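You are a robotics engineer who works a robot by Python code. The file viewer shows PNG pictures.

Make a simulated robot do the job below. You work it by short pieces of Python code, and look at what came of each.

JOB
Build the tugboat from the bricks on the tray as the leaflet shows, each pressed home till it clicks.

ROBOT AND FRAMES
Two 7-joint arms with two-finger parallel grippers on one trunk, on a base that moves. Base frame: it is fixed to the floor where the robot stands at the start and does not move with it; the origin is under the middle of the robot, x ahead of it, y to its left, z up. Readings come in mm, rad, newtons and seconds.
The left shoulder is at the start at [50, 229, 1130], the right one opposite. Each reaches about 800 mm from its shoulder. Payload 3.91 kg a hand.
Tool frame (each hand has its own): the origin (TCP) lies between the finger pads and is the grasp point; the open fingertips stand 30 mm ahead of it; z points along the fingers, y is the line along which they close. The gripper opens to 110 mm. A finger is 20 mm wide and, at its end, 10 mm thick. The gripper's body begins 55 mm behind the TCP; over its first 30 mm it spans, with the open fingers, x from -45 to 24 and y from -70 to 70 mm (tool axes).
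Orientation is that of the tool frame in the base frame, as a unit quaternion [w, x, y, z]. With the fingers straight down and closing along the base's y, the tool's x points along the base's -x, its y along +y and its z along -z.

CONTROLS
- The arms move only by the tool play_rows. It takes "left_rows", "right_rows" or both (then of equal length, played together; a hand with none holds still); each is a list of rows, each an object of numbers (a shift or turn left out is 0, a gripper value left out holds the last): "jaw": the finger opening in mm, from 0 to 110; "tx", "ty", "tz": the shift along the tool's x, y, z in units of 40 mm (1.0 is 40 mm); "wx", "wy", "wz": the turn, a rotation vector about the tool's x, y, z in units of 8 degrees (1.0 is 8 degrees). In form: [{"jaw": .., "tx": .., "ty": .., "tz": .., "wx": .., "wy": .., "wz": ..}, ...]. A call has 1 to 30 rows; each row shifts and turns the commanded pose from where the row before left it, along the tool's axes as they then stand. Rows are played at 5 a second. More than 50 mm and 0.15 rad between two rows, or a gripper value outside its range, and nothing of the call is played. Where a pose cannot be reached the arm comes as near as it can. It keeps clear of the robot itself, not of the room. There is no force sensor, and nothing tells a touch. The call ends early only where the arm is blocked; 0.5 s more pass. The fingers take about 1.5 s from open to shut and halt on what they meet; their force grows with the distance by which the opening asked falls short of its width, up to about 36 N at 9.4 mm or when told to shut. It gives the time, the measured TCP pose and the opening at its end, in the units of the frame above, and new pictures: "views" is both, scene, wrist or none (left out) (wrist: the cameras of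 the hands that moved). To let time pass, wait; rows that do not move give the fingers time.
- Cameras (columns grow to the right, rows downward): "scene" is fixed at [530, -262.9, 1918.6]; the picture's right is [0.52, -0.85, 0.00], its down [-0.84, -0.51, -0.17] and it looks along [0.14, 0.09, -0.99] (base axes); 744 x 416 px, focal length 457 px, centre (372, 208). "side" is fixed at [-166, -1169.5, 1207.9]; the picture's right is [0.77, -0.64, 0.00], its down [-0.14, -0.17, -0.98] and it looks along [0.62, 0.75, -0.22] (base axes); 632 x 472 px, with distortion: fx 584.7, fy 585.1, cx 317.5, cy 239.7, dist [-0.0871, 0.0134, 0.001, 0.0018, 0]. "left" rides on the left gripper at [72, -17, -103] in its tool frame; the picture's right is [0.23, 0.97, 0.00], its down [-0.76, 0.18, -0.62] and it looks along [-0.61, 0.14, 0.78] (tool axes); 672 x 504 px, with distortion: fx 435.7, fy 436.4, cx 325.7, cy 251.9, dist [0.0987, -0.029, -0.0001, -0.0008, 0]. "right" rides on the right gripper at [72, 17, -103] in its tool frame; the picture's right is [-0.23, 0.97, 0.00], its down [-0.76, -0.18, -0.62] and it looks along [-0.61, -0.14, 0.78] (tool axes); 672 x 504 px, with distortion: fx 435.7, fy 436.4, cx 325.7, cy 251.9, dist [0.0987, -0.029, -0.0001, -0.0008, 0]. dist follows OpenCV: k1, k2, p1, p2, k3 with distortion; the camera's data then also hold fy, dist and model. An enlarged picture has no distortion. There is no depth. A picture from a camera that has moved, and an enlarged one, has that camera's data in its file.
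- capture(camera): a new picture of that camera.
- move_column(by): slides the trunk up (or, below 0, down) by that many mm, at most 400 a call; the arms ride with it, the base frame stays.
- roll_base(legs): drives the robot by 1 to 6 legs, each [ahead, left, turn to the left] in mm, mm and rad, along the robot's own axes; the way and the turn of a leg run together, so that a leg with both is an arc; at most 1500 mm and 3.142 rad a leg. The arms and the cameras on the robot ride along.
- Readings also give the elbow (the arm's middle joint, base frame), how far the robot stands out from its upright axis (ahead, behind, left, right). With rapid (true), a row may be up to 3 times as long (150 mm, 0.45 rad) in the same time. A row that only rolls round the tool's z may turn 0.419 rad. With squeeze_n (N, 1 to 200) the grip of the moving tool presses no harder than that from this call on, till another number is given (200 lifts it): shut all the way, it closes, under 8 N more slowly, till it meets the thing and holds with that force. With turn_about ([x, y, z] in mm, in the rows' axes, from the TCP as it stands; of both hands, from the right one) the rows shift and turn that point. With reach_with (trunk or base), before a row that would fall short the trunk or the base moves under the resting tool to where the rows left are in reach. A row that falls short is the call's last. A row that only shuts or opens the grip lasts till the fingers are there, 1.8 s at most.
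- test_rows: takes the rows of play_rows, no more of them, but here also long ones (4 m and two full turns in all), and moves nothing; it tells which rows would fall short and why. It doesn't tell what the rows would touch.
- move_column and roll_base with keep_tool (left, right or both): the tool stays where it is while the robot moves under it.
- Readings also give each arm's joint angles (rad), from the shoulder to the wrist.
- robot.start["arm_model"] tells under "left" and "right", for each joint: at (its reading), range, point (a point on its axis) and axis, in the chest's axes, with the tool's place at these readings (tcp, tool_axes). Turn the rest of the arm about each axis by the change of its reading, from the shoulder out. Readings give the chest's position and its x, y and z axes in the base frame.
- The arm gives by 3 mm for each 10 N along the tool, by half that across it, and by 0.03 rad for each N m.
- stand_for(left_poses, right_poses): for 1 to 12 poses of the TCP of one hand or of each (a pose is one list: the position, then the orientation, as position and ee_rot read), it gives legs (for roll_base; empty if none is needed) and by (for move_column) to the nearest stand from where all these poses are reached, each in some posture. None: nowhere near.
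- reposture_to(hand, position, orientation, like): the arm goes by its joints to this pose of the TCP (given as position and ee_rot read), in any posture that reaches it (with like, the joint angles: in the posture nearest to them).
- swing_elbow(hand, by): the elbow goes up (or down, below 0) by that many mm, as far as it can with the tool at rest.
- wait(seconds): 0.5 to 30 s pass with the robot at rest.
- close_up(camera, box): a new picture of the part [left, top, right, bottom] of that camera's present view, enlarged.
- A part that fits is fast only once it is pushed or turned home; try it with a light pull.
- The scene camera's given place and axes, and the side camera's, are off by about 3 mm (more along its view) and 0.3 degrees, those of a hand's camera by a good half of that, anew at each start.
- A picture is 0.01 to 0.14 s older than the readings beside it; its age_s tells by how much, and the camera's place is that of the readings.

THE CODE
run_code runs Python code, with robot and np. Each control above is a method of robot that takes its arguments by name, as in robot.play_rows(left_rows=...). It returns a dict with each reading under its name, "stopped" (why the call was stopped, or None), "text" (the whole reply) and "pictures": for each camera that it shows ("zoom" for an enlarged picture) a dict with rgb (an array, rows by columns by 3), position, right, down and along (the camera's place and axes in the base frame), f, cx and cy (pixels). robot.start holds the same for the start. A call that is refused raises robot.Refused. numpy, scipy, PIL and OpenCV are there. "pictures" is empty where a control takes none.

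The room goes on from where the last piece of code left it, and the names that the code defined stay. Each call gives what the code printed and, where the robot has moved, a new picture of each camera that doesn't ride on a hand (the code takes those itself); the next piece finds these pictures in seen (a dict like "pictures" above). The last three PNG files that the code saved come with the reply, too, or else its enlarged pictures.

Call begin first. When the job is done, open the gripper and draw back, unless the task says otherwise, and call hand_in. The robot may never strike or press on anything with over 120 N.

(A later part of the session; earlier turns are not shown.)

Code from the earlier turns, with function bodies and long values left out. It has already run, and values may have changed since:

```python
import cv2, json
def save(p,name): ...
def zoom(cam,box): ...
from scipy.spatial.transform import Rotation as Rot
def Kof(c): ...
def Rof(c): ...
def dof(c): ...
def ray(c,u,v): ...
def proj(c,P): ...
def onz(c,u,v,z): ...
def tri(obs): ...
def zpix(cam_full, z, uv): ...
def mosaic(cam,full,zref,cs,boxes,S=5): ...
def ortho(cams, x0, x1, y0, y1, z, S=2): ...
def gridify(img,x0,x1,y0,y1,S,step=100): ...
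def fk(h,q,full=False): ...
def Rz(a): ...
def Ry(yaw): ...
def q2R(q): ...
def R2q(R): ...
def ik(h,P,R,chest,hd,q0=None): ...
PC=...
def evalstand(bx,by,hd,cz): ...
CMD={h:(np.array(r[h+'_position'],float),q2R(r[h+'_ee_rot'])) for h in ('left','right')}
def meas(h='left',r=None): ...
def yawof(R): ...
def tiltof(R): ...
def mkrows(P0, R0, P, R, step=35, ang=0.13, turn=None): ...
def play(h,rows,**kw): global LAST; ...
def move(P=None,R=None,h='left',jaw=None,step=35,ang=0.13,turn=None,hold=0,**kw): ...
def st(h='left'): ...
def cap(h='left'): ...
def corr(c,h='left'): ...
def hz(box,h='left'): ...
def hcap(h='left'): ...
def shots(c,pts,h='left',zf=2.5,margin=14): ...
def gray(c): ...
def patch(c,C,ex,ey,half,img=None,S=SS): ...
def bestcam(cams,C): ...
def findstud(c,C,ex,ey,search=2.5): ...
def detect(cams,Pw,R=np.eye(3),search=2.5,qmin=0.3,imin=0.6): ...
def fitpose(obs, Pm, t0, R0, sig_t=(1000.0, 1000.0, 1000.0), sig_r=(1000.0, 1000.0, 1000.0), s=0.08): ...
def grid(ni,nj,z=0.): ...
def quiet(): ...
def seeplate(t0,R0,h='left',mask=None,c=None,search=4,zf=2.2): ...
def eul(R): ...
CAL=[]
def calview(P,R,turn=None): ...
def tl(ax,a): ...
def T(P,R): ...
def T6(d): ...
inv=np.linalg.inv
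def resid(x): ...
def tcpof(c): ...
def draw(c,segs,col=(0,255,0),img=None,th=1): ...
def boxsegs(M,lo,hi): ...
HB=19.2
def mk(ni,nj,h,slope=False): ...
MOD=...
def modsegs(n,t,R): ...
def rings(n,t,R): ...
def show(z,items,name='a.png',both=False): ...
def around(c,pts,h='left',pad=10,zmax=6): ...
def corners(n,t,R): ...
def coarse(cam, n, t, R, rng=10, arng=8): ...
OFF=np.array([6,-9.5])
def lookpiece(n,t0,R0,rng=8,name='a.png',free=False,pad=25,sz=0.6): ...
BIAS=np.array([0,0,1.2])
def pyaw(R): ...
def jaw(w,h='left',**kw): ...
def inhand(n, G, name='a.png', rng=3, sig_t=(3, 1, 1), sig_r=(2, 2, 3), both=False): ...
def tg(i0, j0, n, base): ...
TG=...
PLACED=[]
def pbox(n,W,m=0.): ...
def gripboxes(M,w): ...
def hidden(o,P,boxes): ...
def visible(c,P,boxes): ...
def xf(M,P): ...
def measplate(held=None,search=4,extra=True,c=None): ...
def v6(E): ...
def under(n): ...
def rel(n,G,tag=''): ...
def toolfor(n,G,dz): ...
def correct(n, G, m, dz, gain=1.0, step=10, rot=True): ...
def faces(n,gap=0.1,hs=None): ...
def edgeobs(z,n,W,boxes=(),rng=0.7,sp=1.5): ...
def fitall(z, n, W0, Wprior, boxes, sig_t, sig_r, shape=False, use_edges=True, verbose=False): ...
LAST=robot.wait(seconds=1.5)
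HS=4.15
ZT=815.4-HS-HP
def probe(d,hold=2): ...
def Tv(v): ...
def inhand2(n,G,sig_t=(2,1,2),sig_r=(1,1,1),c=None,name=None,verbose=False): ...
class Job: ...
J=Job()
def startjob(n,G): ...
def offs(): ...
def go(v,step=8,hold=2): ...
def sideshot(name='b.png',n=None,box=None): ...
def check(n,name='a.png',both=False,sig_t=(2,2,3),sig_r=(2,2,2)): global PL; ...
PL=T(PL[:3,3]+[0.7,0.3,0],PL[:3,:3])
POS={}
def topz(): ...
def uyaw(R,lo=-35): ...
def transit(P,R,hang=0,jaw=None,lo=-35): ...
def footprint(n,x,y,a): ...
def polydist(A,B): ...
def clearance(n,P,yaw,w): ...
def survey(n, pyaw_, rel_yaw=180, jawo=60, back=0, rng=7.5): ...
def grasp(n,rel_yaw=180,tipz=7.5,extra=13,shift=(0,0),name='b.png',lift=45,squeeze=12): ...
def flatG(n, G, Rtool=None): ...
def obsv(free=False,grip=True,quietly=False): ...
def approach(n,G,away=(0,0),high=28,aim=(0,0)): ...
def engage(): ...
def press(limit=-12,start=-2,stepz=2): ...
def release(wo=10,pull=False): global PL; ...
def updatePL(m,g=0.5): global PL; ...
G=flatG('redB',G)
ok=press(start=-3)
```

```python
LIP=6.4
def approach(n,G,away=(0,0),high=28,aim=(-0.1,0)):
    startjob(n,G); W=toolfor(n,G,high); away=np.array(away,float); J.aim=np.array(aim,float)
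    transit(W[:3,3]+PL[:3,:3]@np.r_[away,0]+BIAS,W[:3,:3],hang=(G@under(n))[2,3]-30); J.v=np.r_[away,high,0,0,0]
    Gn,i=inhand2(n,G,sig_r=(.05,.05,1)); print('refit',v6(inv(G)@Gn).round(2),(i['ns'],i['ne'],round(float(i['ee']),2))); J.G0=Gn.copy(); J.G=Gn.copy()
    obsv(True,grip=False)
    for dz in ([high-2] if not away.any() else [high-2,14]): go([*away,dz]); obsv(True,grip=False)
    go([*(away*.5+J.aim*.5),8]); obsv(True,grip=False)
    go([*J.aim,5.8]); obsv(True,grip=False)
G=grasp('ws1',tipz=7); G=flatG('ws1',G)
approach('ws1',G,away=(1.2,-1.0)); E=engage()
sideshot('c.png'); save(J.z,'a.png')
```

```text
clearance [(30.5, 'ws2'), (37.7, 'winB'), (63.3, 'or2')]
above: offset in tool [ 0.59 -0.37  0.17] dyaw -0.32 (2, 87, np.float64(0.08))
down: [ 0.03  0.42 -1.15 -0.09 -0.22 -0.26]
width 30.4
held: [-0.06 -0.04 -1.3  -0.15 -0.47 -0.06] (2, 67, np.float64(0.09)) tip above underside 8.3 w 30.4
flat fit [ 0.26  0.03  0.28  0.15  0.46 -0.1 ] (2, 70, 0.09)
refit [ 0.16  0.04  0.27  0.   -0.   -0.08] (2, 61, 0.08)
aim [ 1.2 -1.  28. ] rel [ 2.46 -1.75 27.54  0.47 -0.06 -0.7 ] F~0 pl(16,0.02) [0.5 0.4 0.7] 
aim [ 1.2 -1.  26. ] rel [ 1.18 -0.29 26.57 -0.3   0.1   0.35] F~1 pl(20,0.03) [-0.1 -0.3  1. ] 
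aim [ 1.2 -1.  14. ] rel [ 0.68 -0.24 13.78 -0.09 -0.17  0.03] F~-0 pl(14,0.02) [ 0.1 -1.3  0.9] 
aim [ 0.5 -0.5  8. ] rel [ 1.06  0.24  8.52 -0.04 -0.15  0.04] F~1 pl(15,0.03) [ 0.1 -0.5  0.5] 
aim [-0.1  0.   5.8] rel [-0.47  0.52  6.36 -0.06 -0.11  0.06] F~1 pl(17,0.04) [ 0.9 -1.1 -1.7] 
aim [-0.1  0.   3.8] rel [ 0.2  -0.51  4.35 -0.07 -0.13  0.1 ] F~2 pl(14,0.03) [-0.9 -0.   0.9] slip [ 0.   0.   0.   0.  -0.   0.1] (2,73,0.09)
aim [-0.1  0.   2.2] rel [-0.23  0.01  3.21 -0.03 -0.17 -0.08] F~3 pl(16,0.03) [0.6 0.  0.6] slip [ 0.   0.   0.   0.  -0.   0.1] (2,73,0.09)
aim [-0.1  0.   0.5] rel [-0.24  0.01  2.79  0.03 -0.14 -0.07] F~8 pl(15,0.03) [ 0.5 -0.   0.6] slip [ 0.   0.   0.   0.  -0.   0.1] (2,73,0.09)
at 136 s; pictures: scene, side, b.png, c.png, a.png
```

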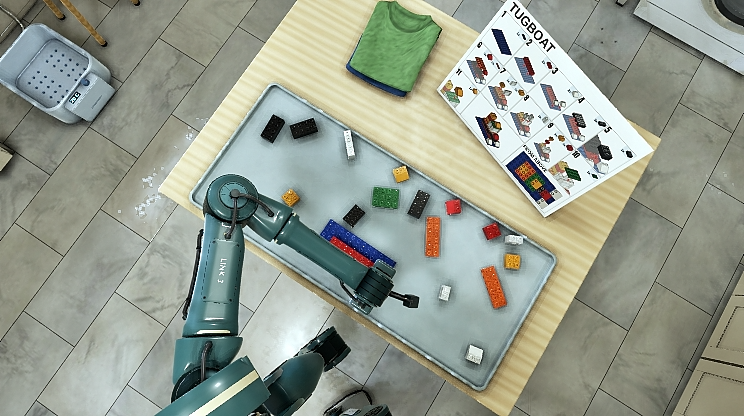

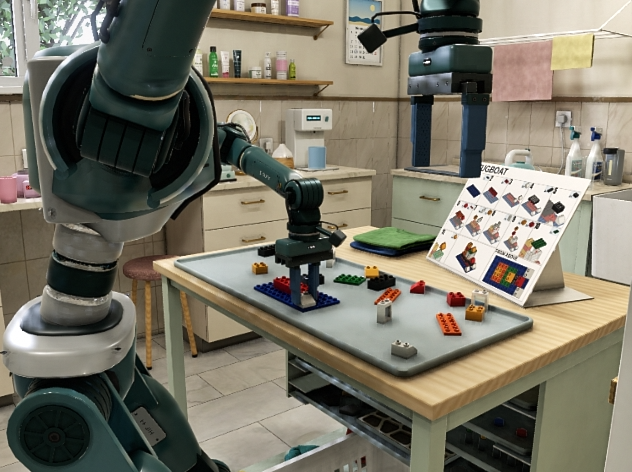

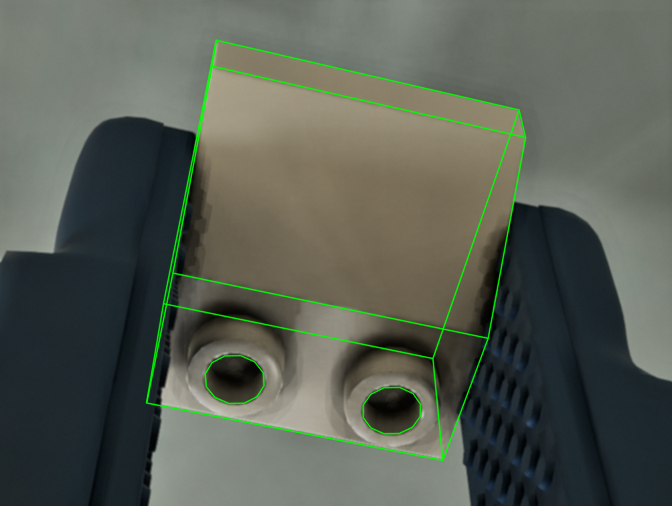

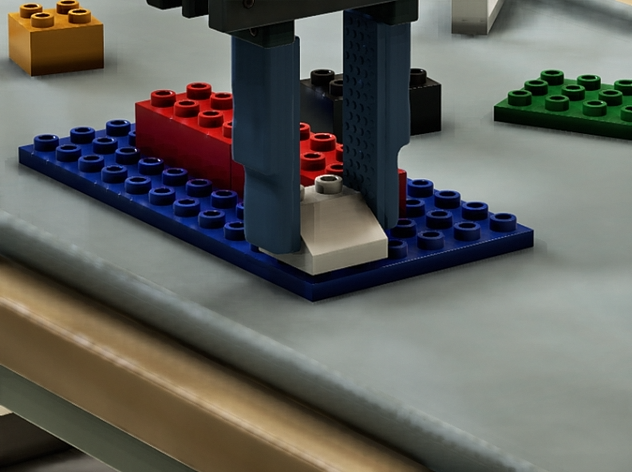

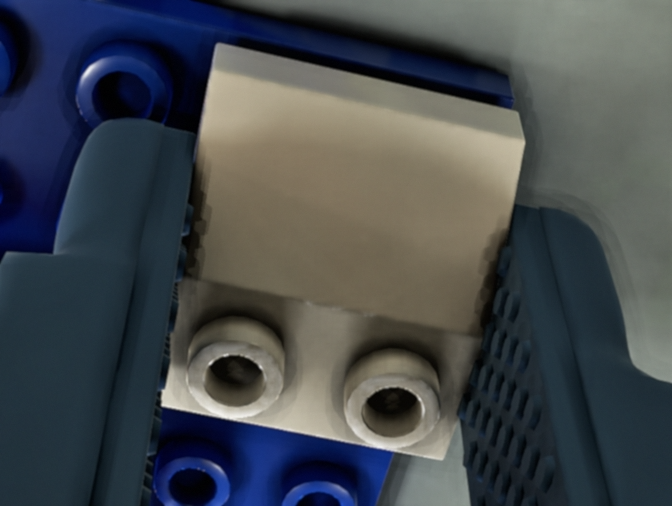

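```python
ok=press(start=-1.5,limit=-8)
if ok:
    release()
    t,R=survey('ws2',10)
    G=grasp('ws2',tipz=7,name=None); G=flatG('ws2',G)
    approach('ws2',G,away=(1.2,1.0)); E=engage()
    sideshot('c.png'); save(J.z,'b.png')
```

```text
aim [-0.1  0.  -1.5] rel [-0.2  -0.    2.58  0.06 -0.21 -0.09] F~14 pl(14,0.03) [ 1.5 -0.6 -0.1] slip [ 0.  -0.   0.   0.  -0.   0.1] (2,73,0.09)
aim [-0.1  0.  -3.5] rel [-0.3  -0.04 -0.03  0.17 -0.34 -0.14] F~12 pl(13,0.02) [-0.1 -0.5  0.6] slip [-0.1 -0.  -0.1  0.  -0.   0. ] (2,73,0.09)
aim [-0.1  0.  -5. ] rel [-0.33 -0.02 -0.3   0.25 -0.35 -0.16] F~16 pl(13,0.02) [-0.2 -0.5  0.5] slip [-0.1 -0.  -0.1  0.  -0.   0. ] (2,73,0.09)
CHECK ws1 [-0.4  -0.09 -0.73 -0.05 -0.05  0.07] (2,99,0.03) plate(24) [-1.2  0.2  0.6] dyaw 0.40
left t 145.8 pos [ 522.8 -560.3  883.5] cmd-meas [1.2 0.8 1.5] yaw -170.48 tilt [0.11 0.01] w 60.5 q [1.234, 0.084, -1.489, 1.339, -1.909, 1.545, 1.843] elbow [536.4, -261.6, 1086.5] chest [125.6, -330.3, 1189.8]
ws2 score 0.84 studs 2 / 2 [ 524.32 -557.41  828.17] [ 9.5 -0.   0. ] err 0.0
clearance [(105.1, 'or2'), (107.6, 'winB'), (107.9, 'or2')]
above: offset in tool [-0.6  -1.56  1.54] dyaw -0.47 (2, 90, np.float64(0.03))
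down: [-0.58 -1.39 -0.23  0.01 -0.05 -0.08]
width 30.4
held: [-0.59 -0.14 -0.15  0.31 -0.34  0.3 ] (2, 72, np.float64(0.05)) tip above underside 7.1 w 30.4
flat fit [ 0.1   0.04  0.   -0.31  0.34  0.12] (2, 72, 0.08)
refit [ 0.37  0.09  0.71  0.   -0.01 -0.05] (2, 61, 0.08)
aim [ 1.2  1.  28. ] rel [ 3.89  1.04 30.61  0.12 -0.08 -0.55] F~0 pl(11,0.04) [ 0.8  1.1 -0.5] 
aim [ 1.2  1.  26. ] rel [ 1.05  0.98 24.95  0.14 -0.05 -0.1 ] F~-2 pl(8,0.03) [-1.  -0.2  0.5] 
aim [ 1.2  1.  14. ] rel [ 0.76  0.99 13.99  0.13 -0.06 -0.07] F~-0 pl(8,0.04) [-0.4  0.6  0.6] 
aim [0.5 0.5 8. ] rel [ 1.49  0.09  6.77  0.12  0.12 -0.19] F~-3 pl(9,0.03) [ 1.1 -0.  -0.4] 
aim [-0.1  0.   5.8] rel [ 0.02 -0.2   5.5   0.2  -0.   -0.07] F~-0 pl(5,0.03) [-0.6  0.5  0.6] 
aim [-0.1  0.   3.8] rel [-0.1  -0.18  4.1   0.24 -0.11  0.37] F~1 pl(7,0.01) [0.8 0.7 0.2] slip [ 0.   0.   0.1  0.  -0.  -0. ] (2,70,0.08)
aim [-0.1  0.   2.2] rel [-0.01 -0.1   3.53  0.3  -0.09  0.29] F~4 pl(6,0.02) [-0.   0.1  0.5] slip [ 0.   0.   0.1  0.  -0.  -0. ] (2,72,0.08)
aim [-0.1  0.   0.5] rel [-0.03 -0.02  3.08  0.11 -0.19  0.32] F~8 pl(6,0.02) [-0.   0.2  0.5] slip [ 0.  0.  0.  0. -0. -0.] (2,72,0.08)
at 160 s; pictures: scene, side, a.png, c.png, b.png
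```

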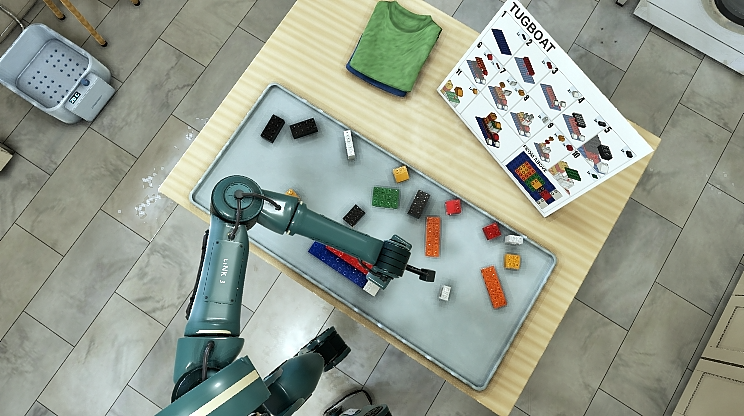

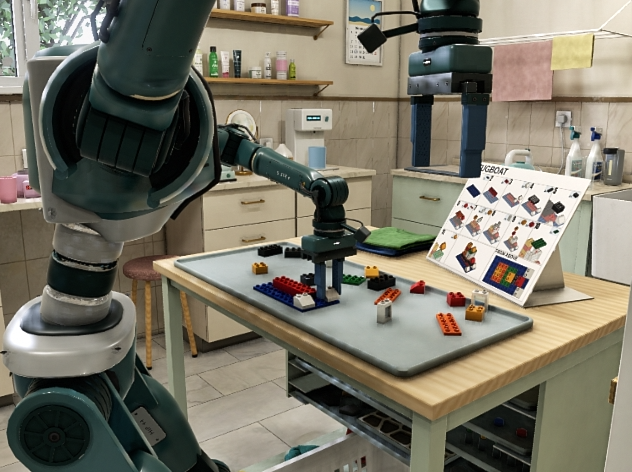

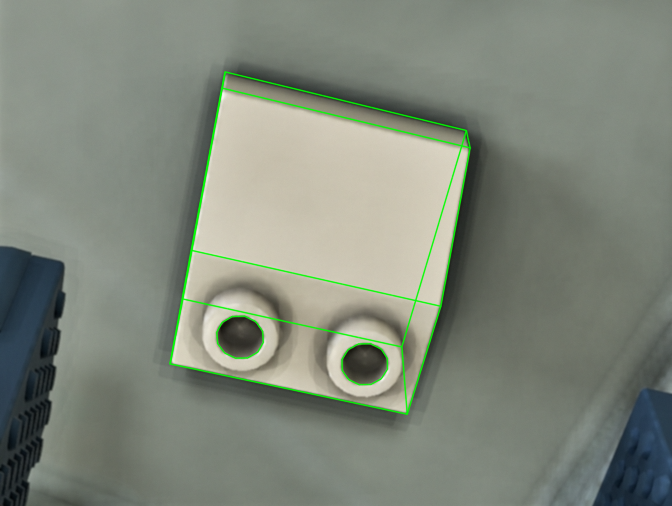

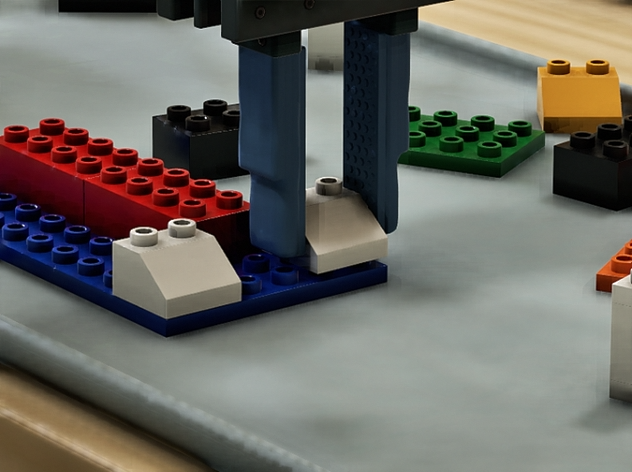

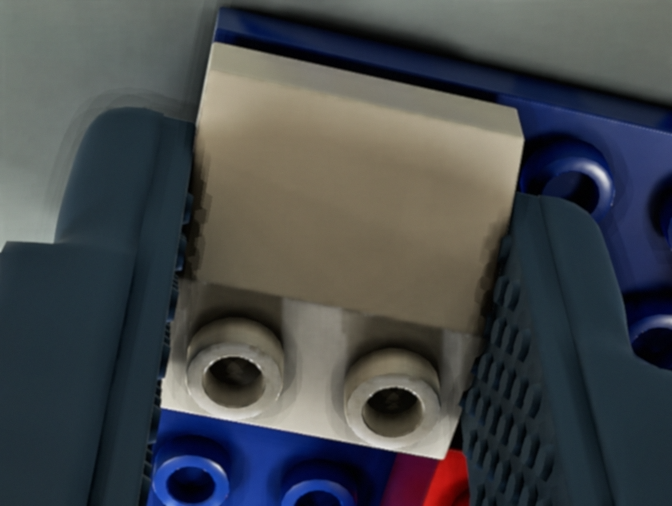

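```python
def visible(c,P,boxes):
    v=np.ones(len(P),bool)
    for d in [(0,0),(3.2,0),(-3.2,0),(0,3.2),(0,-3.2)]: v&=~hidden(c['position'],P+[d[0],d[1],0],boxes)
    uv=proj(c,P); return v&(uv[:,0]>8)&(uv[:,0]<664)&(uv[:,1]>8)&(uv[:,1]<380)
ok=press(start=-1.5,limit=-8)
if ok:
    release(); sideshot('c.png')
    print(POS['blk1'])
    t,R=survey('blk1',POS['blk1'][2],jawo=90)
```

```text
aim [-0.1  0.  -1.5] rel [ 0.04 -0.07  2.87  0.26 -0.02  0.25] F~14 pl(7,0.02) [1.6 1.3 0.3] slip [ 0.   0.   0.1  0.  -0.  -0.1] (2,73,0.08)
aim [-0.1  0.  -3.5] rel [-0.03 -0.04  0.75  0.34 -0.14  0.27] F~14 pl(7,0.02) [ 1.   0.1 -0.2] slip [-0.  -0.  -0.   0.  -0.  -0.1] (2,72,0.10)
aim [-0.1  0.  -5.5] rel [-0.1  -0.04  0.04  0.28 -0.21  0.29] F~19 pl(7,0.02) [0.8 1.1 0.1] slip [-0.1 -0.  -0.1  0.  -0.  -0.1] (2,72,0.09)
aim [-0.1  0.  -7. ] rel [-0.1  -0.04  0.    0.26 -0.31  0.29] F~24 pl(7,0.02) [0.8 0.9 0.2] slip [-0.1 -0.  -0.1  0.  -0.  -0.1] (2,72,0.09)
CHECK ws2 [-0.48 -0.16 -0.84 -0.08 -0.06 -0.01] (2,102,0.04) plate(19) [ 1.7 -0.2 -0.2] dyaw 0.75
[739.  147.5 -88.5]
left t 170.6 pos [742.  143.8 885. ] cmd-meas [-3.   3.7  0. ] yaw 90.97 tilt [ 0.57 -0.24] w 90.2 q [1.182, 1.388, -1.539, 0.901, -1.398, 1.244, -1.641] elbow [456.6, 102.3, 1167.2] chest [126.3, -331.6, 1193.5]
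blk1 score 0.82 studs 8 / 8 [736.63 140.62 828.32] [-86.84   0.03  -0.01] err 0.11
at 171 s; pictures: scene, side, c.png, a.png
```

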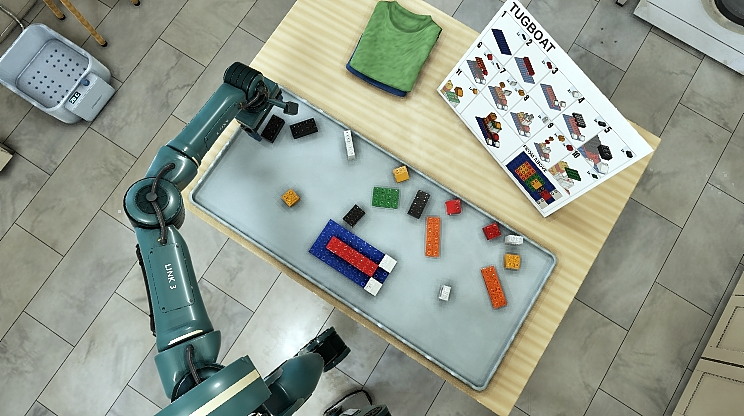

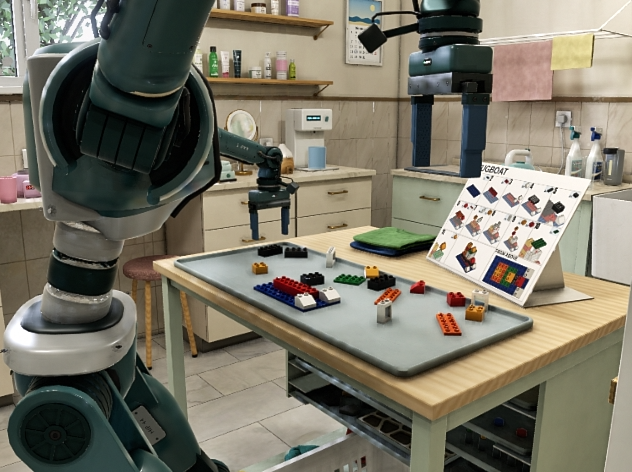

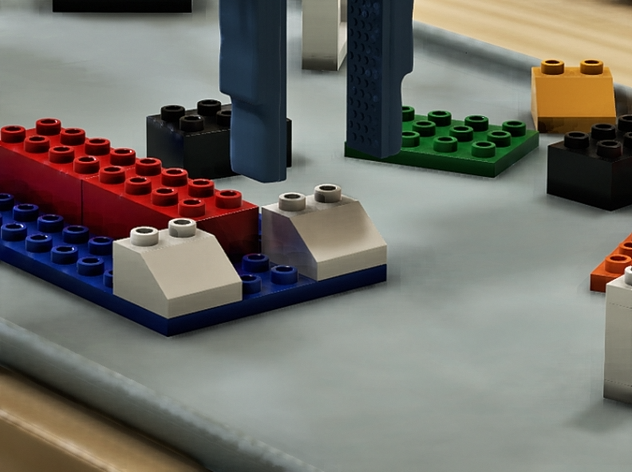

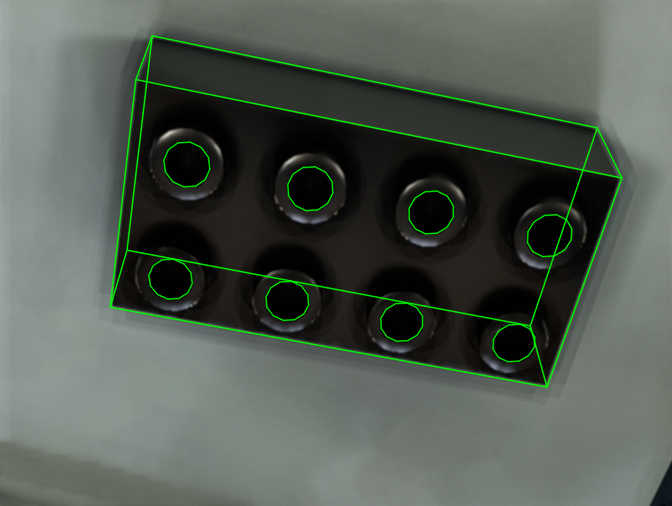

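```python
pairs=[(c['cmd'],c['meas']) for c in CAL]+[(CMD['left'],meas())]*4
Rd=Rot.from_matrix([m_[1]@c_[1].T for c_,m_ in pairs]).mean().as_matrix()
td=np.mean([m_[0]-Rd@c_[0] for c_,m_ in pairs],0)
print(np.degrees(Rot.from_matrix(Rd).as_rotvec()).round(2),np.round([m_[0]-Rd@c_[0]-td for c_,m_ in pairs[::3]],1))
CMD['left']=(Rd@CMD['left'][0]+td,Rd@CMD['left'][1]); BIAS=np.zeros(3); st()
def offs(): return np.mean(J.offs[-4:],0) if J.offs else np.zeros(6)
G=grasp('blk1',tipz=7,name='b.png'); G=flatG('blk1',G)
approach('blk1',G); E=engage()
sideshot('c.png'); save(J.z,'a.png')
```

```text
[-0.12 -0.29 -0.26] [[ 0.5  0.2  1.9]
 [-0.1  0.4 -1. ]
 [ 0.1  1.  -0.3]
 [-1.   0.3  0.1]
 [ 0.1  0.5 -0.7]
 [ 0.8 -1.9  0.6]]
left t 170.6 pos [742.  143.8 885. ] cmd-meas [-0.8   1.9  -0.64] yaw 90.97 tilt [ 0.57 -0.24] w 90.2 q [1.182, 1.388, -1.539, 0.901, -1.398, 1.244, -1.641] elbow [456.6, 102.3, 1167.2] chest [126.3, -331.6, 1193.5]
clearance [(21.0, 'blk2'), (48.7, 'rim'), (62.6, 'blk2')]
above: offset in tool [-0.73 -1.2   0.91] dyaw 0.30 (8, 153, np.float64(0.05))
down: [ 0.31 -0.13  0.49  0.11  0.17  0.22]
width 62.7
held: [ 0.3  -0.03  0.71  0.06  0.38  0.15] (8, 108, np.float64(0.07)) tip above underside 6.3 w 62.7
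flat fit [-0.08 -0.02 -0.11 -0.06 -0.32  0.07] (8, 110, 0.09)
refit [ 0.03  0.05 -0.03 -0.    0.04 -0.07] (7, 105, 0.07)
aim [ 0.  0. 28.] rel [ 1.55 -1.18 27.24 -0.34 -0.36 -0.2 ] F~0 pl(15,0.03) [0.2 0.6 0.4] 
aim [ 0.  0. 26.] rel [-0.42 -0.11 26.27  0.37  0.   -0.18] F~0 pl(14,0.03) [0.4 0.2 0.9] 
aim [-0.  0.  8.] rel [-0.6   1.07  8.95  0.36 -0.09 -0.17] F~2 pl(12,0.03) [0.5 1.  0.6] 
aim [-0.1  0.   5.8] rel [ 0.02 -0.04  5.91  0.05  0.34 -0.17] F~0 pl(13,0.03) [ 1.2 -0.7  0.7] 
aim [-0.1  0.   3.8] rel [-0.76 -0.41  4.57  0.06  0.33 -0.15] F~2 pl(13,0.03) [ 0.4 -0.1  0.9] slip [ 0.  0.  0. -0.  0.  0.] (7,106,0.08)
aim [-0.1  0.   2.2] rel [ 0.12  0.02  3.3   0.09  0.45 -0.12] F~4 pl(13,0.03) [ 0.3 -0.2  1.5] slip [ 0.   0.  -0.1 -0.   0.   0. ] (6,111,0.08)
aim [-0.1  0.   0.5] rel [ 0.13  0.02  3.34  0.19  0.58 -0.18] F~9 pl(14,0.04) [ 0.7 -0.8  0.2] slip [ 0. -0.  0.  0. -0.  0.] (5,109,0.08)
at 183 s; pictures: scene, side, b.png, c.png, a.png
```

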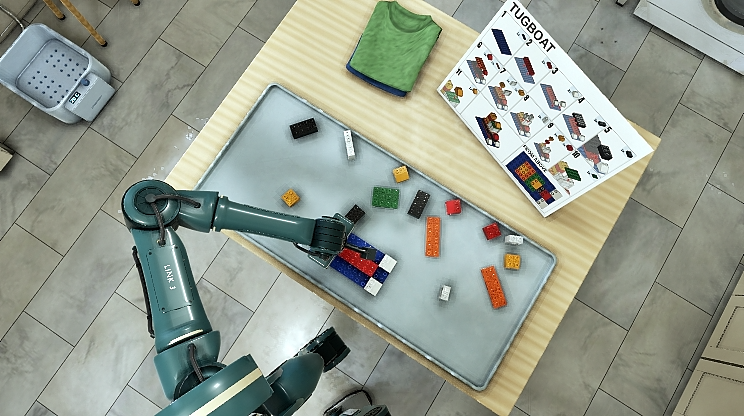

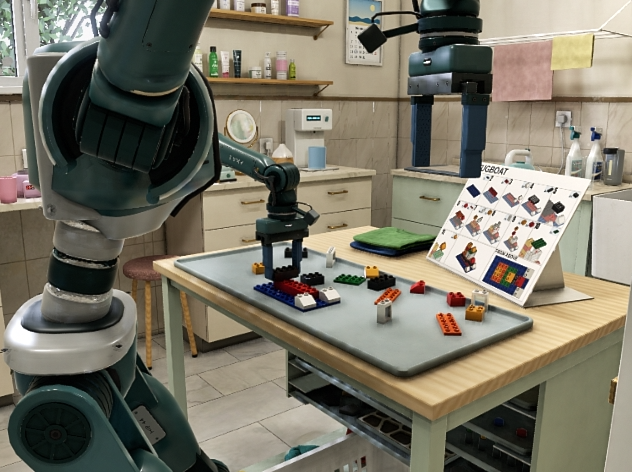

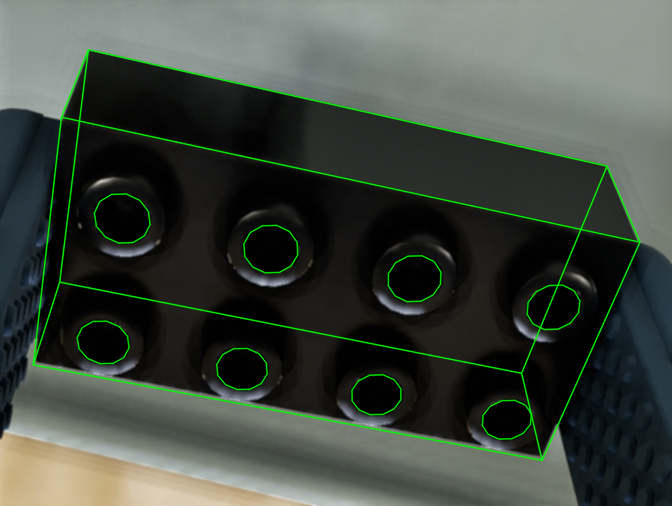

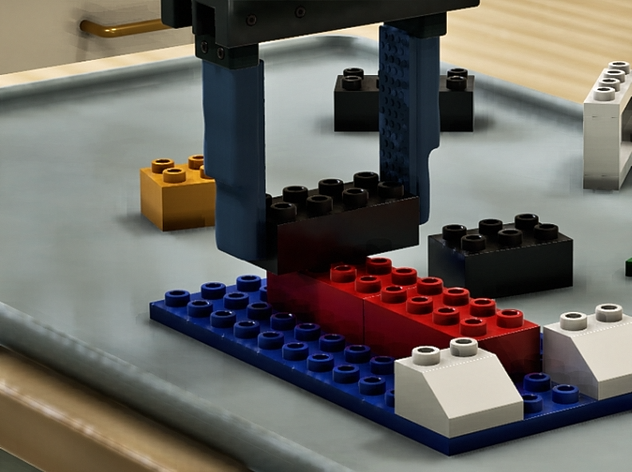

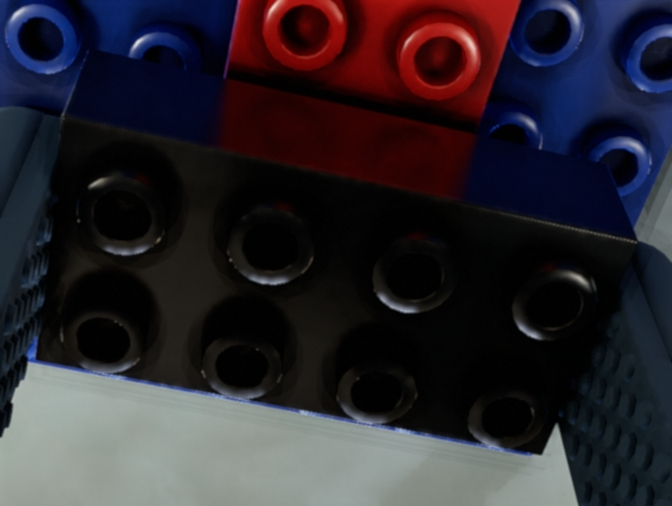

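```python
ok=press(start=-1.5,limit=-9)
if ok:
    release()
    print(POS['blk2'])
    t,R=survey('blk2',POS['blk2'][2],jawo=90)
    G=grasp('blk2',tipz=7,name=None); G=flatG('blk2',G)
    approach('blk2',G,away=(1.8,0),aim=(0.1,0)); E=engage()
    sideshot('c.png')
```

```text
aim [-0.1  0.  -1.5] rel [-0.51 -0.06  2.07  0.17  0.74 -0.11] F~12 pl(13,0.03) [ 1.4 -1.4  0.9] slip [ 0.1  0.   0.1 -0.   0.   0. ] (7,111,0.07)
aim [-0.1  0.  -3.5] rel [-0.66 -0.07  0.31  0.15  0.54 -0.19] F~13 pl(13,0.03) [ 0.2 -0.9  0. ] slip [-0.  -0.  -0.1 -0.  -0.  -0. ] (4,109,0.07)
aim [-0.1  0.  -5. ] rel [-0.67 -0.04 -0.69  0.01  0.61 -0.12] F~15 pl(13,0.04) [-0.1 -0.2  0.2] slip [-0.   0.  -0.1 -0.   0.   0. ] (7,87,0.08)
CHECK blk1 [-0.54 -0.06 -1.07 -0.02  0.23 -0.09] (6,156,0.11) plate(20) [-0.2 -0.9  0.5] dyaw 0.35
[ 782.    80.5 -130. ]
left t 192.2 pos [783.4  80.3 884.3] cmd-meas [-1.4  0.2  0.7] yaw 50.21 tilt [0. 0.] w 90.7 q [1.159, 1.216, -1.389, 0.822, -1.536, 1.325, -2.248] elbow [492.2, 65.5, 1148.1] chest [125.4, -331.6, 1194.4]
blk2 score 0.58 studs 8 / 8 [777.58  73.49 828.34] [-129.48    0.01    0.01] err 0.04
clearance [(11.1, 'rim'), (53.8, 'win4'), (80.4, 'rim')]
above: offset in tool [-0.75 -0.17  0.79] dyaw -0.26 (8, 142, np.float64(0.06))
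down: [ 0.19 -0.24  0.23  0.17  0.16 -0.17]
width 62.4
held: [ 0.04 -0.09  0.21  0.08  0.68 -0.08] (8, 87, np.float64(0.04)) tip above underside 6.8 w 62.4
flat fit [-0.17 -0.02 -0.24 -0.08 -0.6   0.04] (8, 96, 0.09)
refit [-0.02  0.12  0.06  0.01  0.    0.07] (6, 111, 0.06)
aim [ 1.8  0.  28. ] rel [ 3.77  0.37 27.6  -0.37 -0.14 -0.31] F~0 pl(20,0.04) [0.7 0.2 0.8] 
aim [ 1.8  0.  26. ] rel [ 0.85  0.55 25.9   0.06  0.17  0.14] F~-0 pl(19,0.04) [1.1 0.4 0.6] 
aim [ 1.8  0.  14. ] rel [ 1.24 -0.42 13.93  0.1   0.11  0.18] F~-0 pl(17,0.05) [-0.   0.6  1. ] 
aim [1. 0. 8.] rel [ 0.15 -0.8   8.2   0.08  0.11  0.18] F~0 pl(17,0.05) [-0.2 -0.1  0.6] 
aim [0.1 0.  5.8] rel [ 0.05 -0.73  5.72  0.08  0.09  0.17] F~-0 pl(17,0.04) [-0.4  0.7  0.4] 
aim [0.1 0.  3.8] rel [ 0.25 -0.72  4.43  0.07  0.13  0.17] F~2 pl(21,0.04) [ 0.5 -0.2 -0. ] slip [ 0.1 -0.   0.2 -0.   0.  -0. ] (6,117,0.07)
aim [0.1 0.  2.2] rel [ 0.26 -0.81  3.57  0.07  0.15  0.12] F~4 pl(21,0.04) [0.  0.6 0.7] slip [ 0.1 -0.   0.2 -0.  -0.  -0.1] (5,118,0.07)
aim [0.1 0.  0.5] rel [ 0.29 -0.79  3.56  0.06  0.23  0.13] F~9 pl(21,0.04) [-0.1  0.6  0.7] slip [ 0.2 -0.   0.3 -0.  -0.  -0. ] (5,119,0.06)
at 206 s; pictures: scene, side, a.png, c.png
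```

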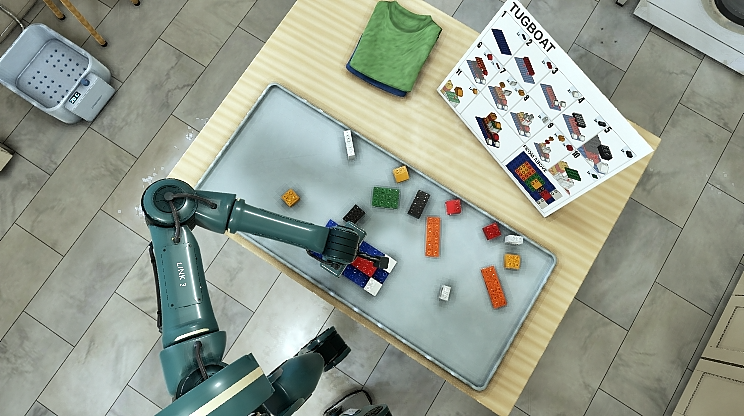

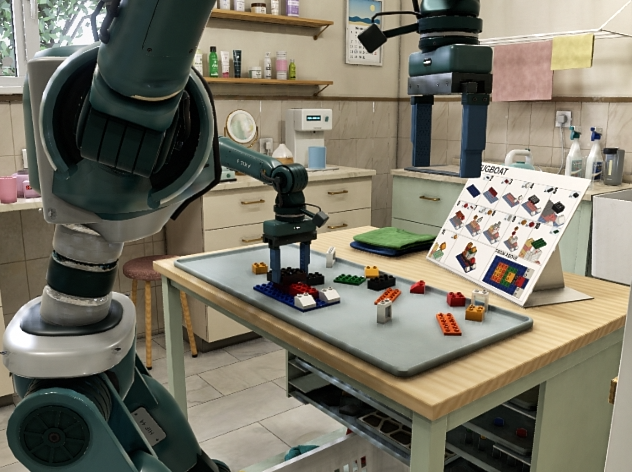

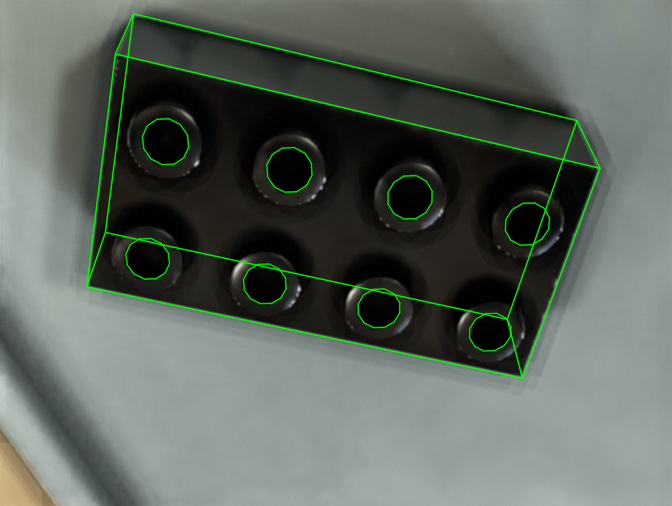

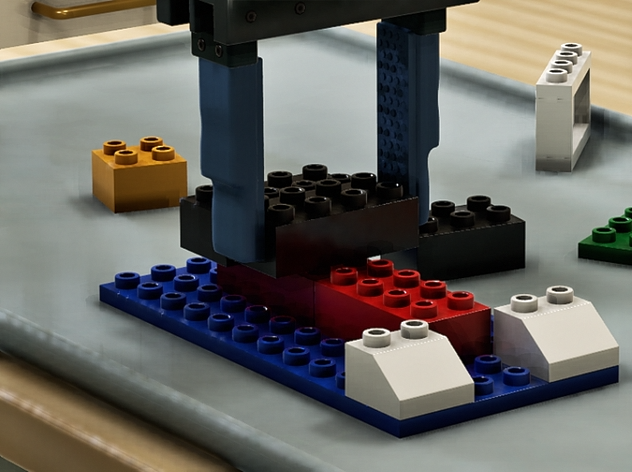

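```python
def engage(tries=4,tol=(0.65,0.4)):
    for k in range(tries):
        go([*J.aim,4.0]); E=obsv(grip=False)
        go([*J.aim,1.8]); E=obsv()
        e=E[:2]-[-0.15,0]
        if abs(e[0])<tol[0] and abs(e[1])<tol[1] and E[2]<3.95: break
        go([*J.aim,6]); J.aim=J.aim-np.clip(0.7*e,-0.8,0.8); go([*J.aim,6]); obsv(grip=False)
    else: print('NOT CENTRED'); return False
    go([*J.aim,0.3]); obsv(); return True
go([*J.aim,6]); J.aim=J.aim+[0,0.6]; go([*J.aim,6]); obsv(grip=False)
ok=engage()
sideshot('c.png')
```

```text
aim [0.1 0.6 6. ] rel [-0.31  0.09  6.52  0.05  0.08  0.13] F~1 pl(17,0.04) [0.  1.2 1.1] 
aim [0.1 0.6 4. ] rel [-0.42  0.15  5.53  0.05  0.08  0.15] F~4 pl(17,0.04) [ 0.1 -0.2  1.2] 
aim [0.1 0.6 1.8] rel [-0.53 -0.06  2.97  0.07  0.09  0.12] F~3 pl(21,0.04) [0.5 0.5 0.8] slip [ 0.2 -0.   0.3 -0.  -0.  -0. ] (5,117,0.07)
aim [0.1 0.6 0.3] rel [-0.53 -0.06  2.87  0.08  0.08  0.1 ] F~8 pl(21,0.04) [0.6 0.5 0.7] slip [ 0.2 -0.   0.3 -0.  -0.  -0.1] (5,118,0.06)
at 210 s; pictures: scene, side, c.png
```

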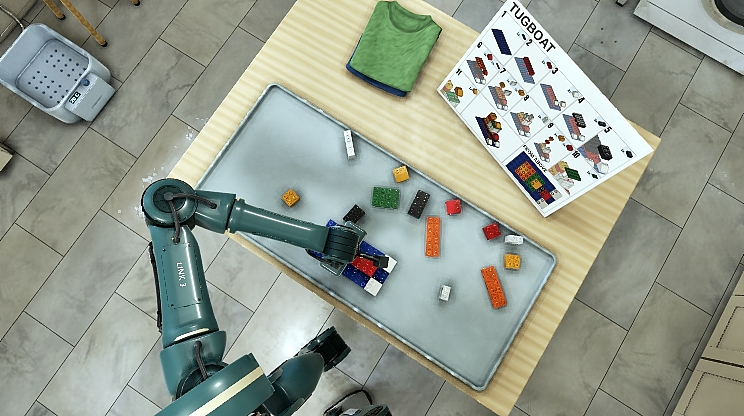

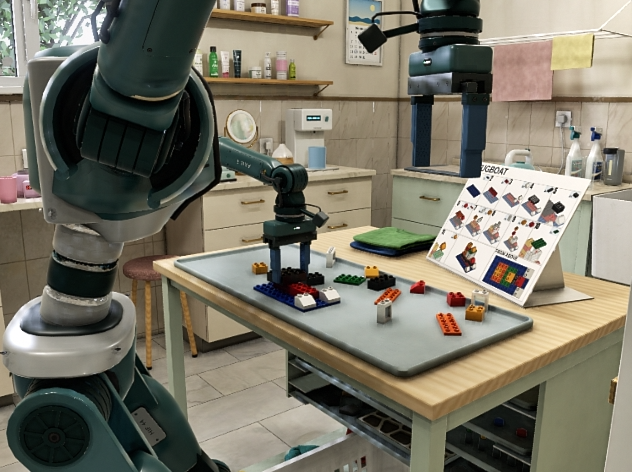

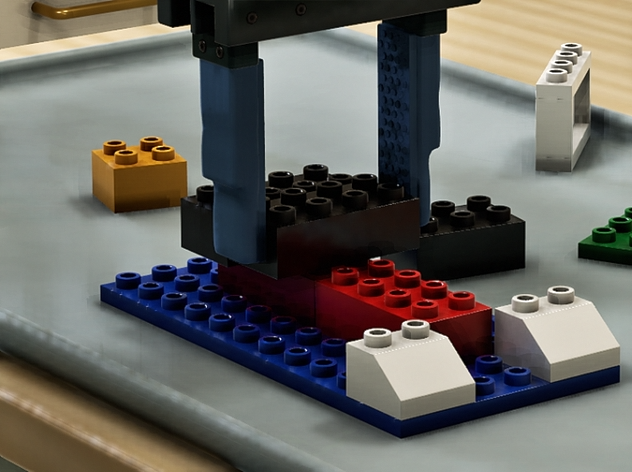

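```python
def press(limit=-12,start=-1.5,stepz=2):
    dz=start; z0=J.E[2]
    while dz>=limit:
        go([*J.aim,dz]); E=obsv(); sl=v6(inv(J.G0)@J.G)
        if E[2]<min(0.7,z0-2.3): break
        if abs(sl[2])>2.5 or np.abs(E[3:5]).max()>4: print('slipping'); return False
        dz-=stepz
    else: return False
    go([*J.aim,dz-2.5]); obsv(); return True
ok=press(limit=-9)
if ok:
    release(); sideshot('c.png')
    print(POS['blk3'])
    t,R=survey('blk3',POS['blk3'][2],jawo=90)
    print(clearance('blk3',t,pyaw(R)+180,77))
```

```text
aim [ 0.1  0.6 -1.5] rel [-0.53 -0.05  2.45  0.04  0.18  0.07] F~12 pl(21,0.04) [ 0.8 -0.3 -0.1] slip [ 0.2 -0.   0.3  0.  -0.1 -0.1] (5,119,0.07)
aim [ 0.1  0.6 -3.5] rel [-0.53 -0.03  1.18  0.4  -0.3   0.07] F~15 pl(21,0.04) [ 1.5 -0.8  1.6] slip [ 0.1 -0.   0.3  0.  -0.1 -0. ] (5,118,0.07)
aim [ 0.1  0.6 -5.5] rel [-0.43  0.01 -0.39  0.19 -0.05  0.01] F~16 pl(22,0.06) [ 1.  -0.4  0.2] slip [ 0.2 -0.   0.3  0.  -0.1 -0. ] (5,109,0.09)
aim [ 0.1  0.6 -8. ] rel [-0.46  0.01 -0.48  0.2  -0.06  0.02] F~24 pl(22,0.06) [ 1.  -0.4  0.2] slip [ 0.1 -0.   0.2  0.  -0.1 -0. ] (6,107,0.08)
CHECK blk2 [-0.41  0.1  -0.48  0.36  0.3  -0.09] (8,114,0.09) plate(30) [ 0.9 -0.5  0.3] dyaw 0.28
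[ 765.  -267.5  -86. ]
left t 219.0 pos [ 765.3 -266.4  885.6] cmd-meas [-0.3 -1.1 -0.6] yaw 94.13 tilt [ 0.01 -0.16] w 90.6 q [1.229, 0.763, -1.358, 1.199, -1.789, 1.456, -0.646] elbow [553.6, -54.8, 1115.6] chest [125.4, -330.9, 1189.5]
blk3 score 0.72 studs 8 / 8 [ 761.68 -269.74  827.7 ] [-84.22   0.02  -0.01] err 0.08
[(13.3, 'rim'), (26.7, 'or1'), (34.3, 'green')]
at 219 s; pictures: scene, side, c.png, a.png
```

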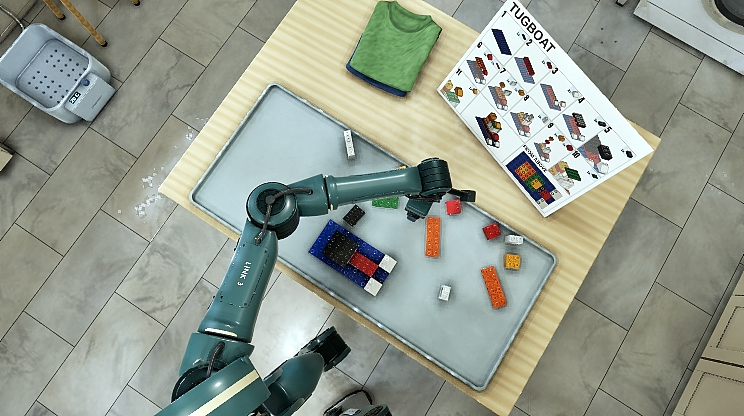

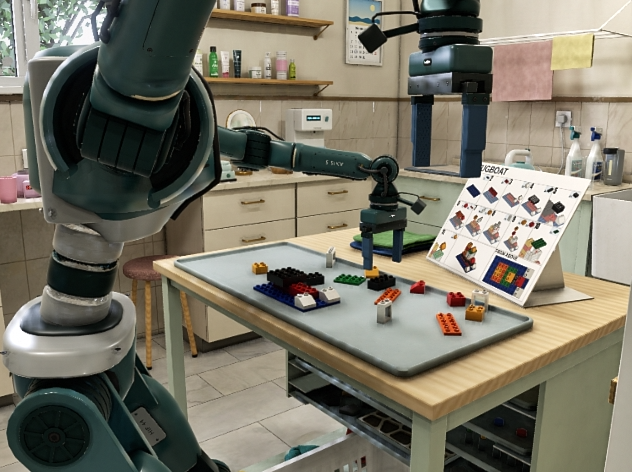

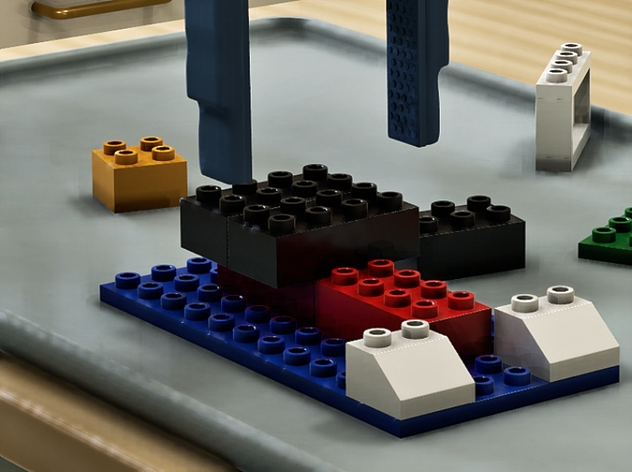

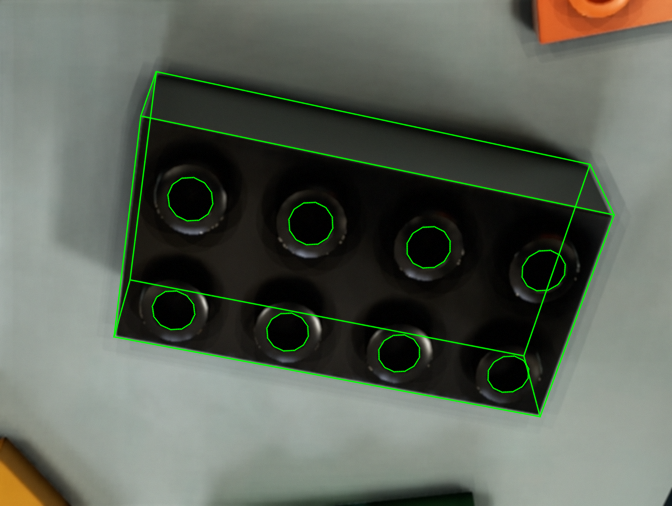

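```python
def engage(tries=4,tol=(0.5,0.4),x0=-0.25):
    for k in range(tries):
        go([*J.aim,4.0]); E=obsv(grip=False)
        go([*J.aim,1.8]); E=obsv()
        e=E[:2]-[x0,0]
        if abs(e[0])<tol[0] and abs(e[1])<tol[1] and E[2]<3.95: break
        go([*J.aim,6]); J.aim=J.aim-np.clip(0.7*e,-0.8,0.8); go([*J.aim,6]); obsv(grip=False)
    else: print('NOT CENTRED'); return False
    go([*J.aim,0.3]); obsv(); return True
G=grasp('blk3',tipz=7,name=None); G=flatG('blk3',G)
approach('blk3',G,away=(1.8,0),aim=(-0.1,0))
ok=engage() and press(limit=-9)
if ok:
    release(); sideshot('c.png')
    print(POS['blk23'])
    t,R=survey('blk23',POS['blk23'][2],jawo=60)
    print(clearance('blk23',t,pyaw(R)+180,45))
else: sideshot('c.png')
```

```text
clearance [(13.3, 'rim'), (26.7, 'or1'), (34.3, 'green')]
above: offset in tool [-0.96  0.3   1.23] dyaw 0.15 (8, 152, np.float64(0.1))
down: [-0.16  0.35  0.48 -0.06  0.77 -0.12]
width 62.6
held: [-0.03  0.    0.7  -0.12  0.79  0.11] (8, 115, np.float64(0.04)) tip above underside 6.3 w 62.6
flat fit [-0.22 -0.04 -0.23  0.11 -0.7  -0.06] (7, 122, 0.08)
refit [0.16 0.02 0.13 0.01 0.05 0.04] (6, 116, 0.09)
aim [ 1.8  0.  28. ] rel [ 3.97  1.55 26.89  0.08  0.02 -0.13] F~0 pl(27,0.09) [-0.4  0.7  1.1] 
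aim [ 1.8  0.  26. ] rel [ 1.56  0.28 26.78  0.06  0.04 -0.11] F~1 pl(29,0.08) [-1.3  0.6  0.2] 
aim [ 1.8  0.  14. ] rel [ 1.32 -1.08 14.72  0.01 -0.04 -0.11] F~2 pl(21,0.10) [-1.  -0.3  0.2] 
aim [0.8 0.  8. ] rel [-0.12 -0.09  8.29  0.09  0.05 -0.12] F~1 pl(19,0.10) [ 0.7 -0.2  0.5] 
aim [-0.1  0.   5.8] rel [-0.82 -0.41  5.94 -0.04 -0.09 -0.09] F~-0 pl(21,0.08) [-0.9 -0.2 -0.7] 
aim [-0.1  0.   4. ] rel [-0.83 -0.46  3.78 -0.02 -0.17 -0.08] F~-1 pl(18,0.08) [0.7 0.9 1.7] 
aim [-0.1  0.   1.8] rel [-0.44 -0.06  3.01 -0.05 -0.09 -0.11] F~4 pl(22,0.08) [-1.   1.1  0.6] slip [ 0.1 -0.   0.1 -0.   0.  -0.1] (5,104,0.07)
aim [-0.1  0.   0.3] rel [-0.41 -0.05  2.5   0.09  0.01  0.02] F~7 pl(21,0.08) [-1.2  0.9  0.6] slip [ 0.1  0.   0.1 -0.   0.  -0. ] (6,111,0.06)
aim [-0.1  0.  -1.5] rel [-0.46 -0.06  2.32  0.07 -0.01 -0.02] F~13 pl(21,0.07) [-1.2  1.1 -0.2] slip [ 0.1 -0.   0.1  0.   0.1 -0. ] (6,115,0.07)
aim [-0.1  0.  -3.5] rel [-0.42 -0.05  1.04  0.05 -0.02 -0.01] F~15 pl(22,0.08) [-1.5  0.3  0.8] slip [ 0.1 -0.   0.1  0.   0.1 -0. ] (6,116,0.07)
aim [-0.1  0.  -5.5] rel [-0.54 -0.07 -0.74  0.    0.16 -0.06] F~16 pl(21,0.08) [-0.5 -0.   1.5] slip [ 0.  -0.   0.1  0.   0.1 -0.1] (5,97,0.09)
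aim [-0.1  0.  -8. ] rel [-0.55 -0.03 -0.75  0.01  0.17 -0.01] F~24 pl(21,0.08) [-0.5 -0.   1.3] slip [ 0.   0.   0.1  0.   0.1 -0. ] (6,97,0.09)
CHECK blk3 [-0.32  0.09 -0.44  0.26  0.4  -0.16] (8,109,0.13) plate(38) [-0.5  0.3  0.7] dyaw 0.27
[ 657.  -148.5  -11. ]
left t 242.2 pos [ 655.8 -147.6  886.2] cmd-meas [ 1.2 -0.9 -1.2] yaw 168.86 tilt [ 0.1  -0.13] w 60.4 q [1.093, 1.292, -1.361, 1.822, -1.761, 1.358, 0.771] elbow [476.0, 84.7, 1145.3] chest [126.0, -330.9, 1187.2]
Traceback (most recent call last):
  File "code43", line 17, in <module>
    t,R=survey('blk23',POS['blk23'][2],jawo=60)
        ~~~~~~^^^^^^^^^^^^^^^^^^^^^^^^^^^^^^^^^
  File "code33", line 40, in survey
    t,Rp,z=lookpiece(n,np.array([x,y,zs]),Rz(pyaw_),rng=rng,name=None)
           ~~~~~~~~~^^^^^^^^^^^^^^^^^^^^^^^^^^^^^^^^^^^^^^^^^^^^^^^^^^
  File "code25", line 9, in lookpiece
    if len(obs)<2: show(z,[(n,t1,R1)],name,True); raise RuntimeError('studs not found %s'%(b,))
                   ~~~~^^^^^^^^^^^^^^^^^^^^^^^^^
  File "code23", line 27, in show
    Image.fromarray(np.hstack([z['rgb'],im]) if both else im).save(name)
    ~~~~~~~~~~~~~~~~~~~~~~~~~~~~~~~~~~~~~~~~~~~~~~~~~~~~~~~~~~~~~~^^^^^^
ValueError: unknown file extension:
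at 242 s; pictures: scene, side, a.png, c.png
```

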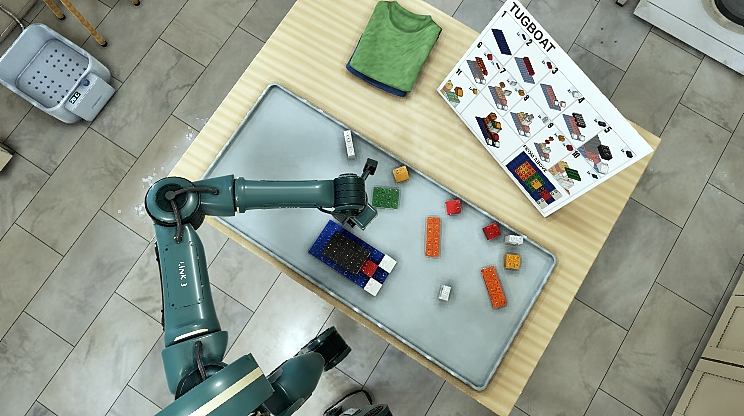

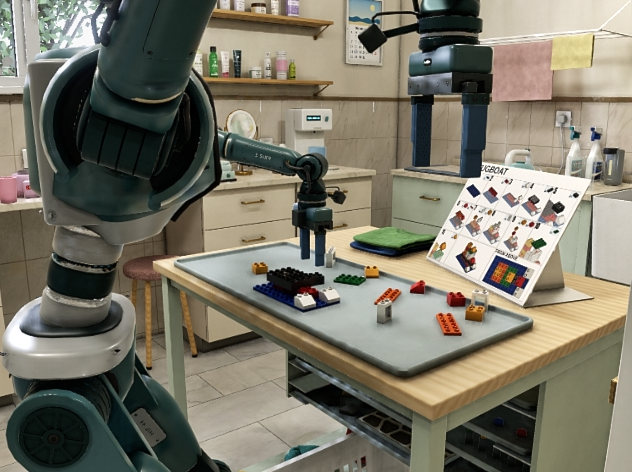

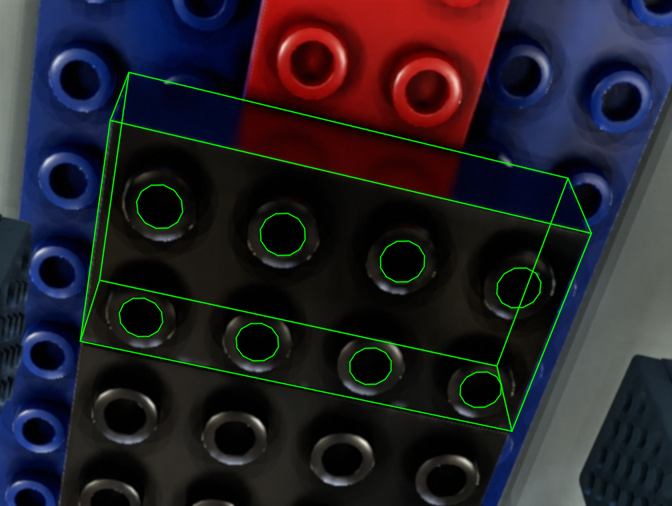

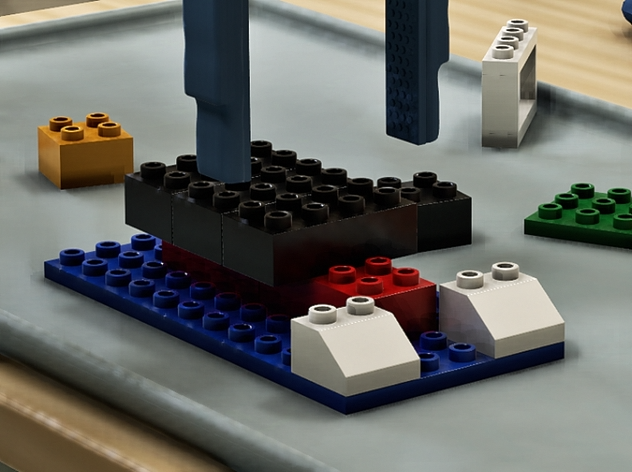

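```python
n='blk23'; x,y,a=POS[n]; t0=np.array([x,y,ZT+HB+HS]); c=hcap(); z=around(c,corners(n,t0,Rz(a)),pad=30)
t1,R1,b=coarse(z,n,t0,Rz(a),rng=7.5); print(b)
for s in MOD[n]['S']@R1.T+t1: print(np.round(findstud(z,s,R1[:,0],R1[:,1],1.5)[1:],2))
show(z,[(n,t1,R1)],'a.png',True)
```

```text
(np.float32(0.43748674), np.float64(0.0), np.float64(3.4), np.float64(0.4))
[0.34 2.87 0.15]
[0.36 2.7  0.21]
[0.32 2.76 0.19]
[0.34 2.74 0.25]
[0.26 2.86 0.21]
[0.29 2.75 0.21]
at 242 s; pictures: a.png
```

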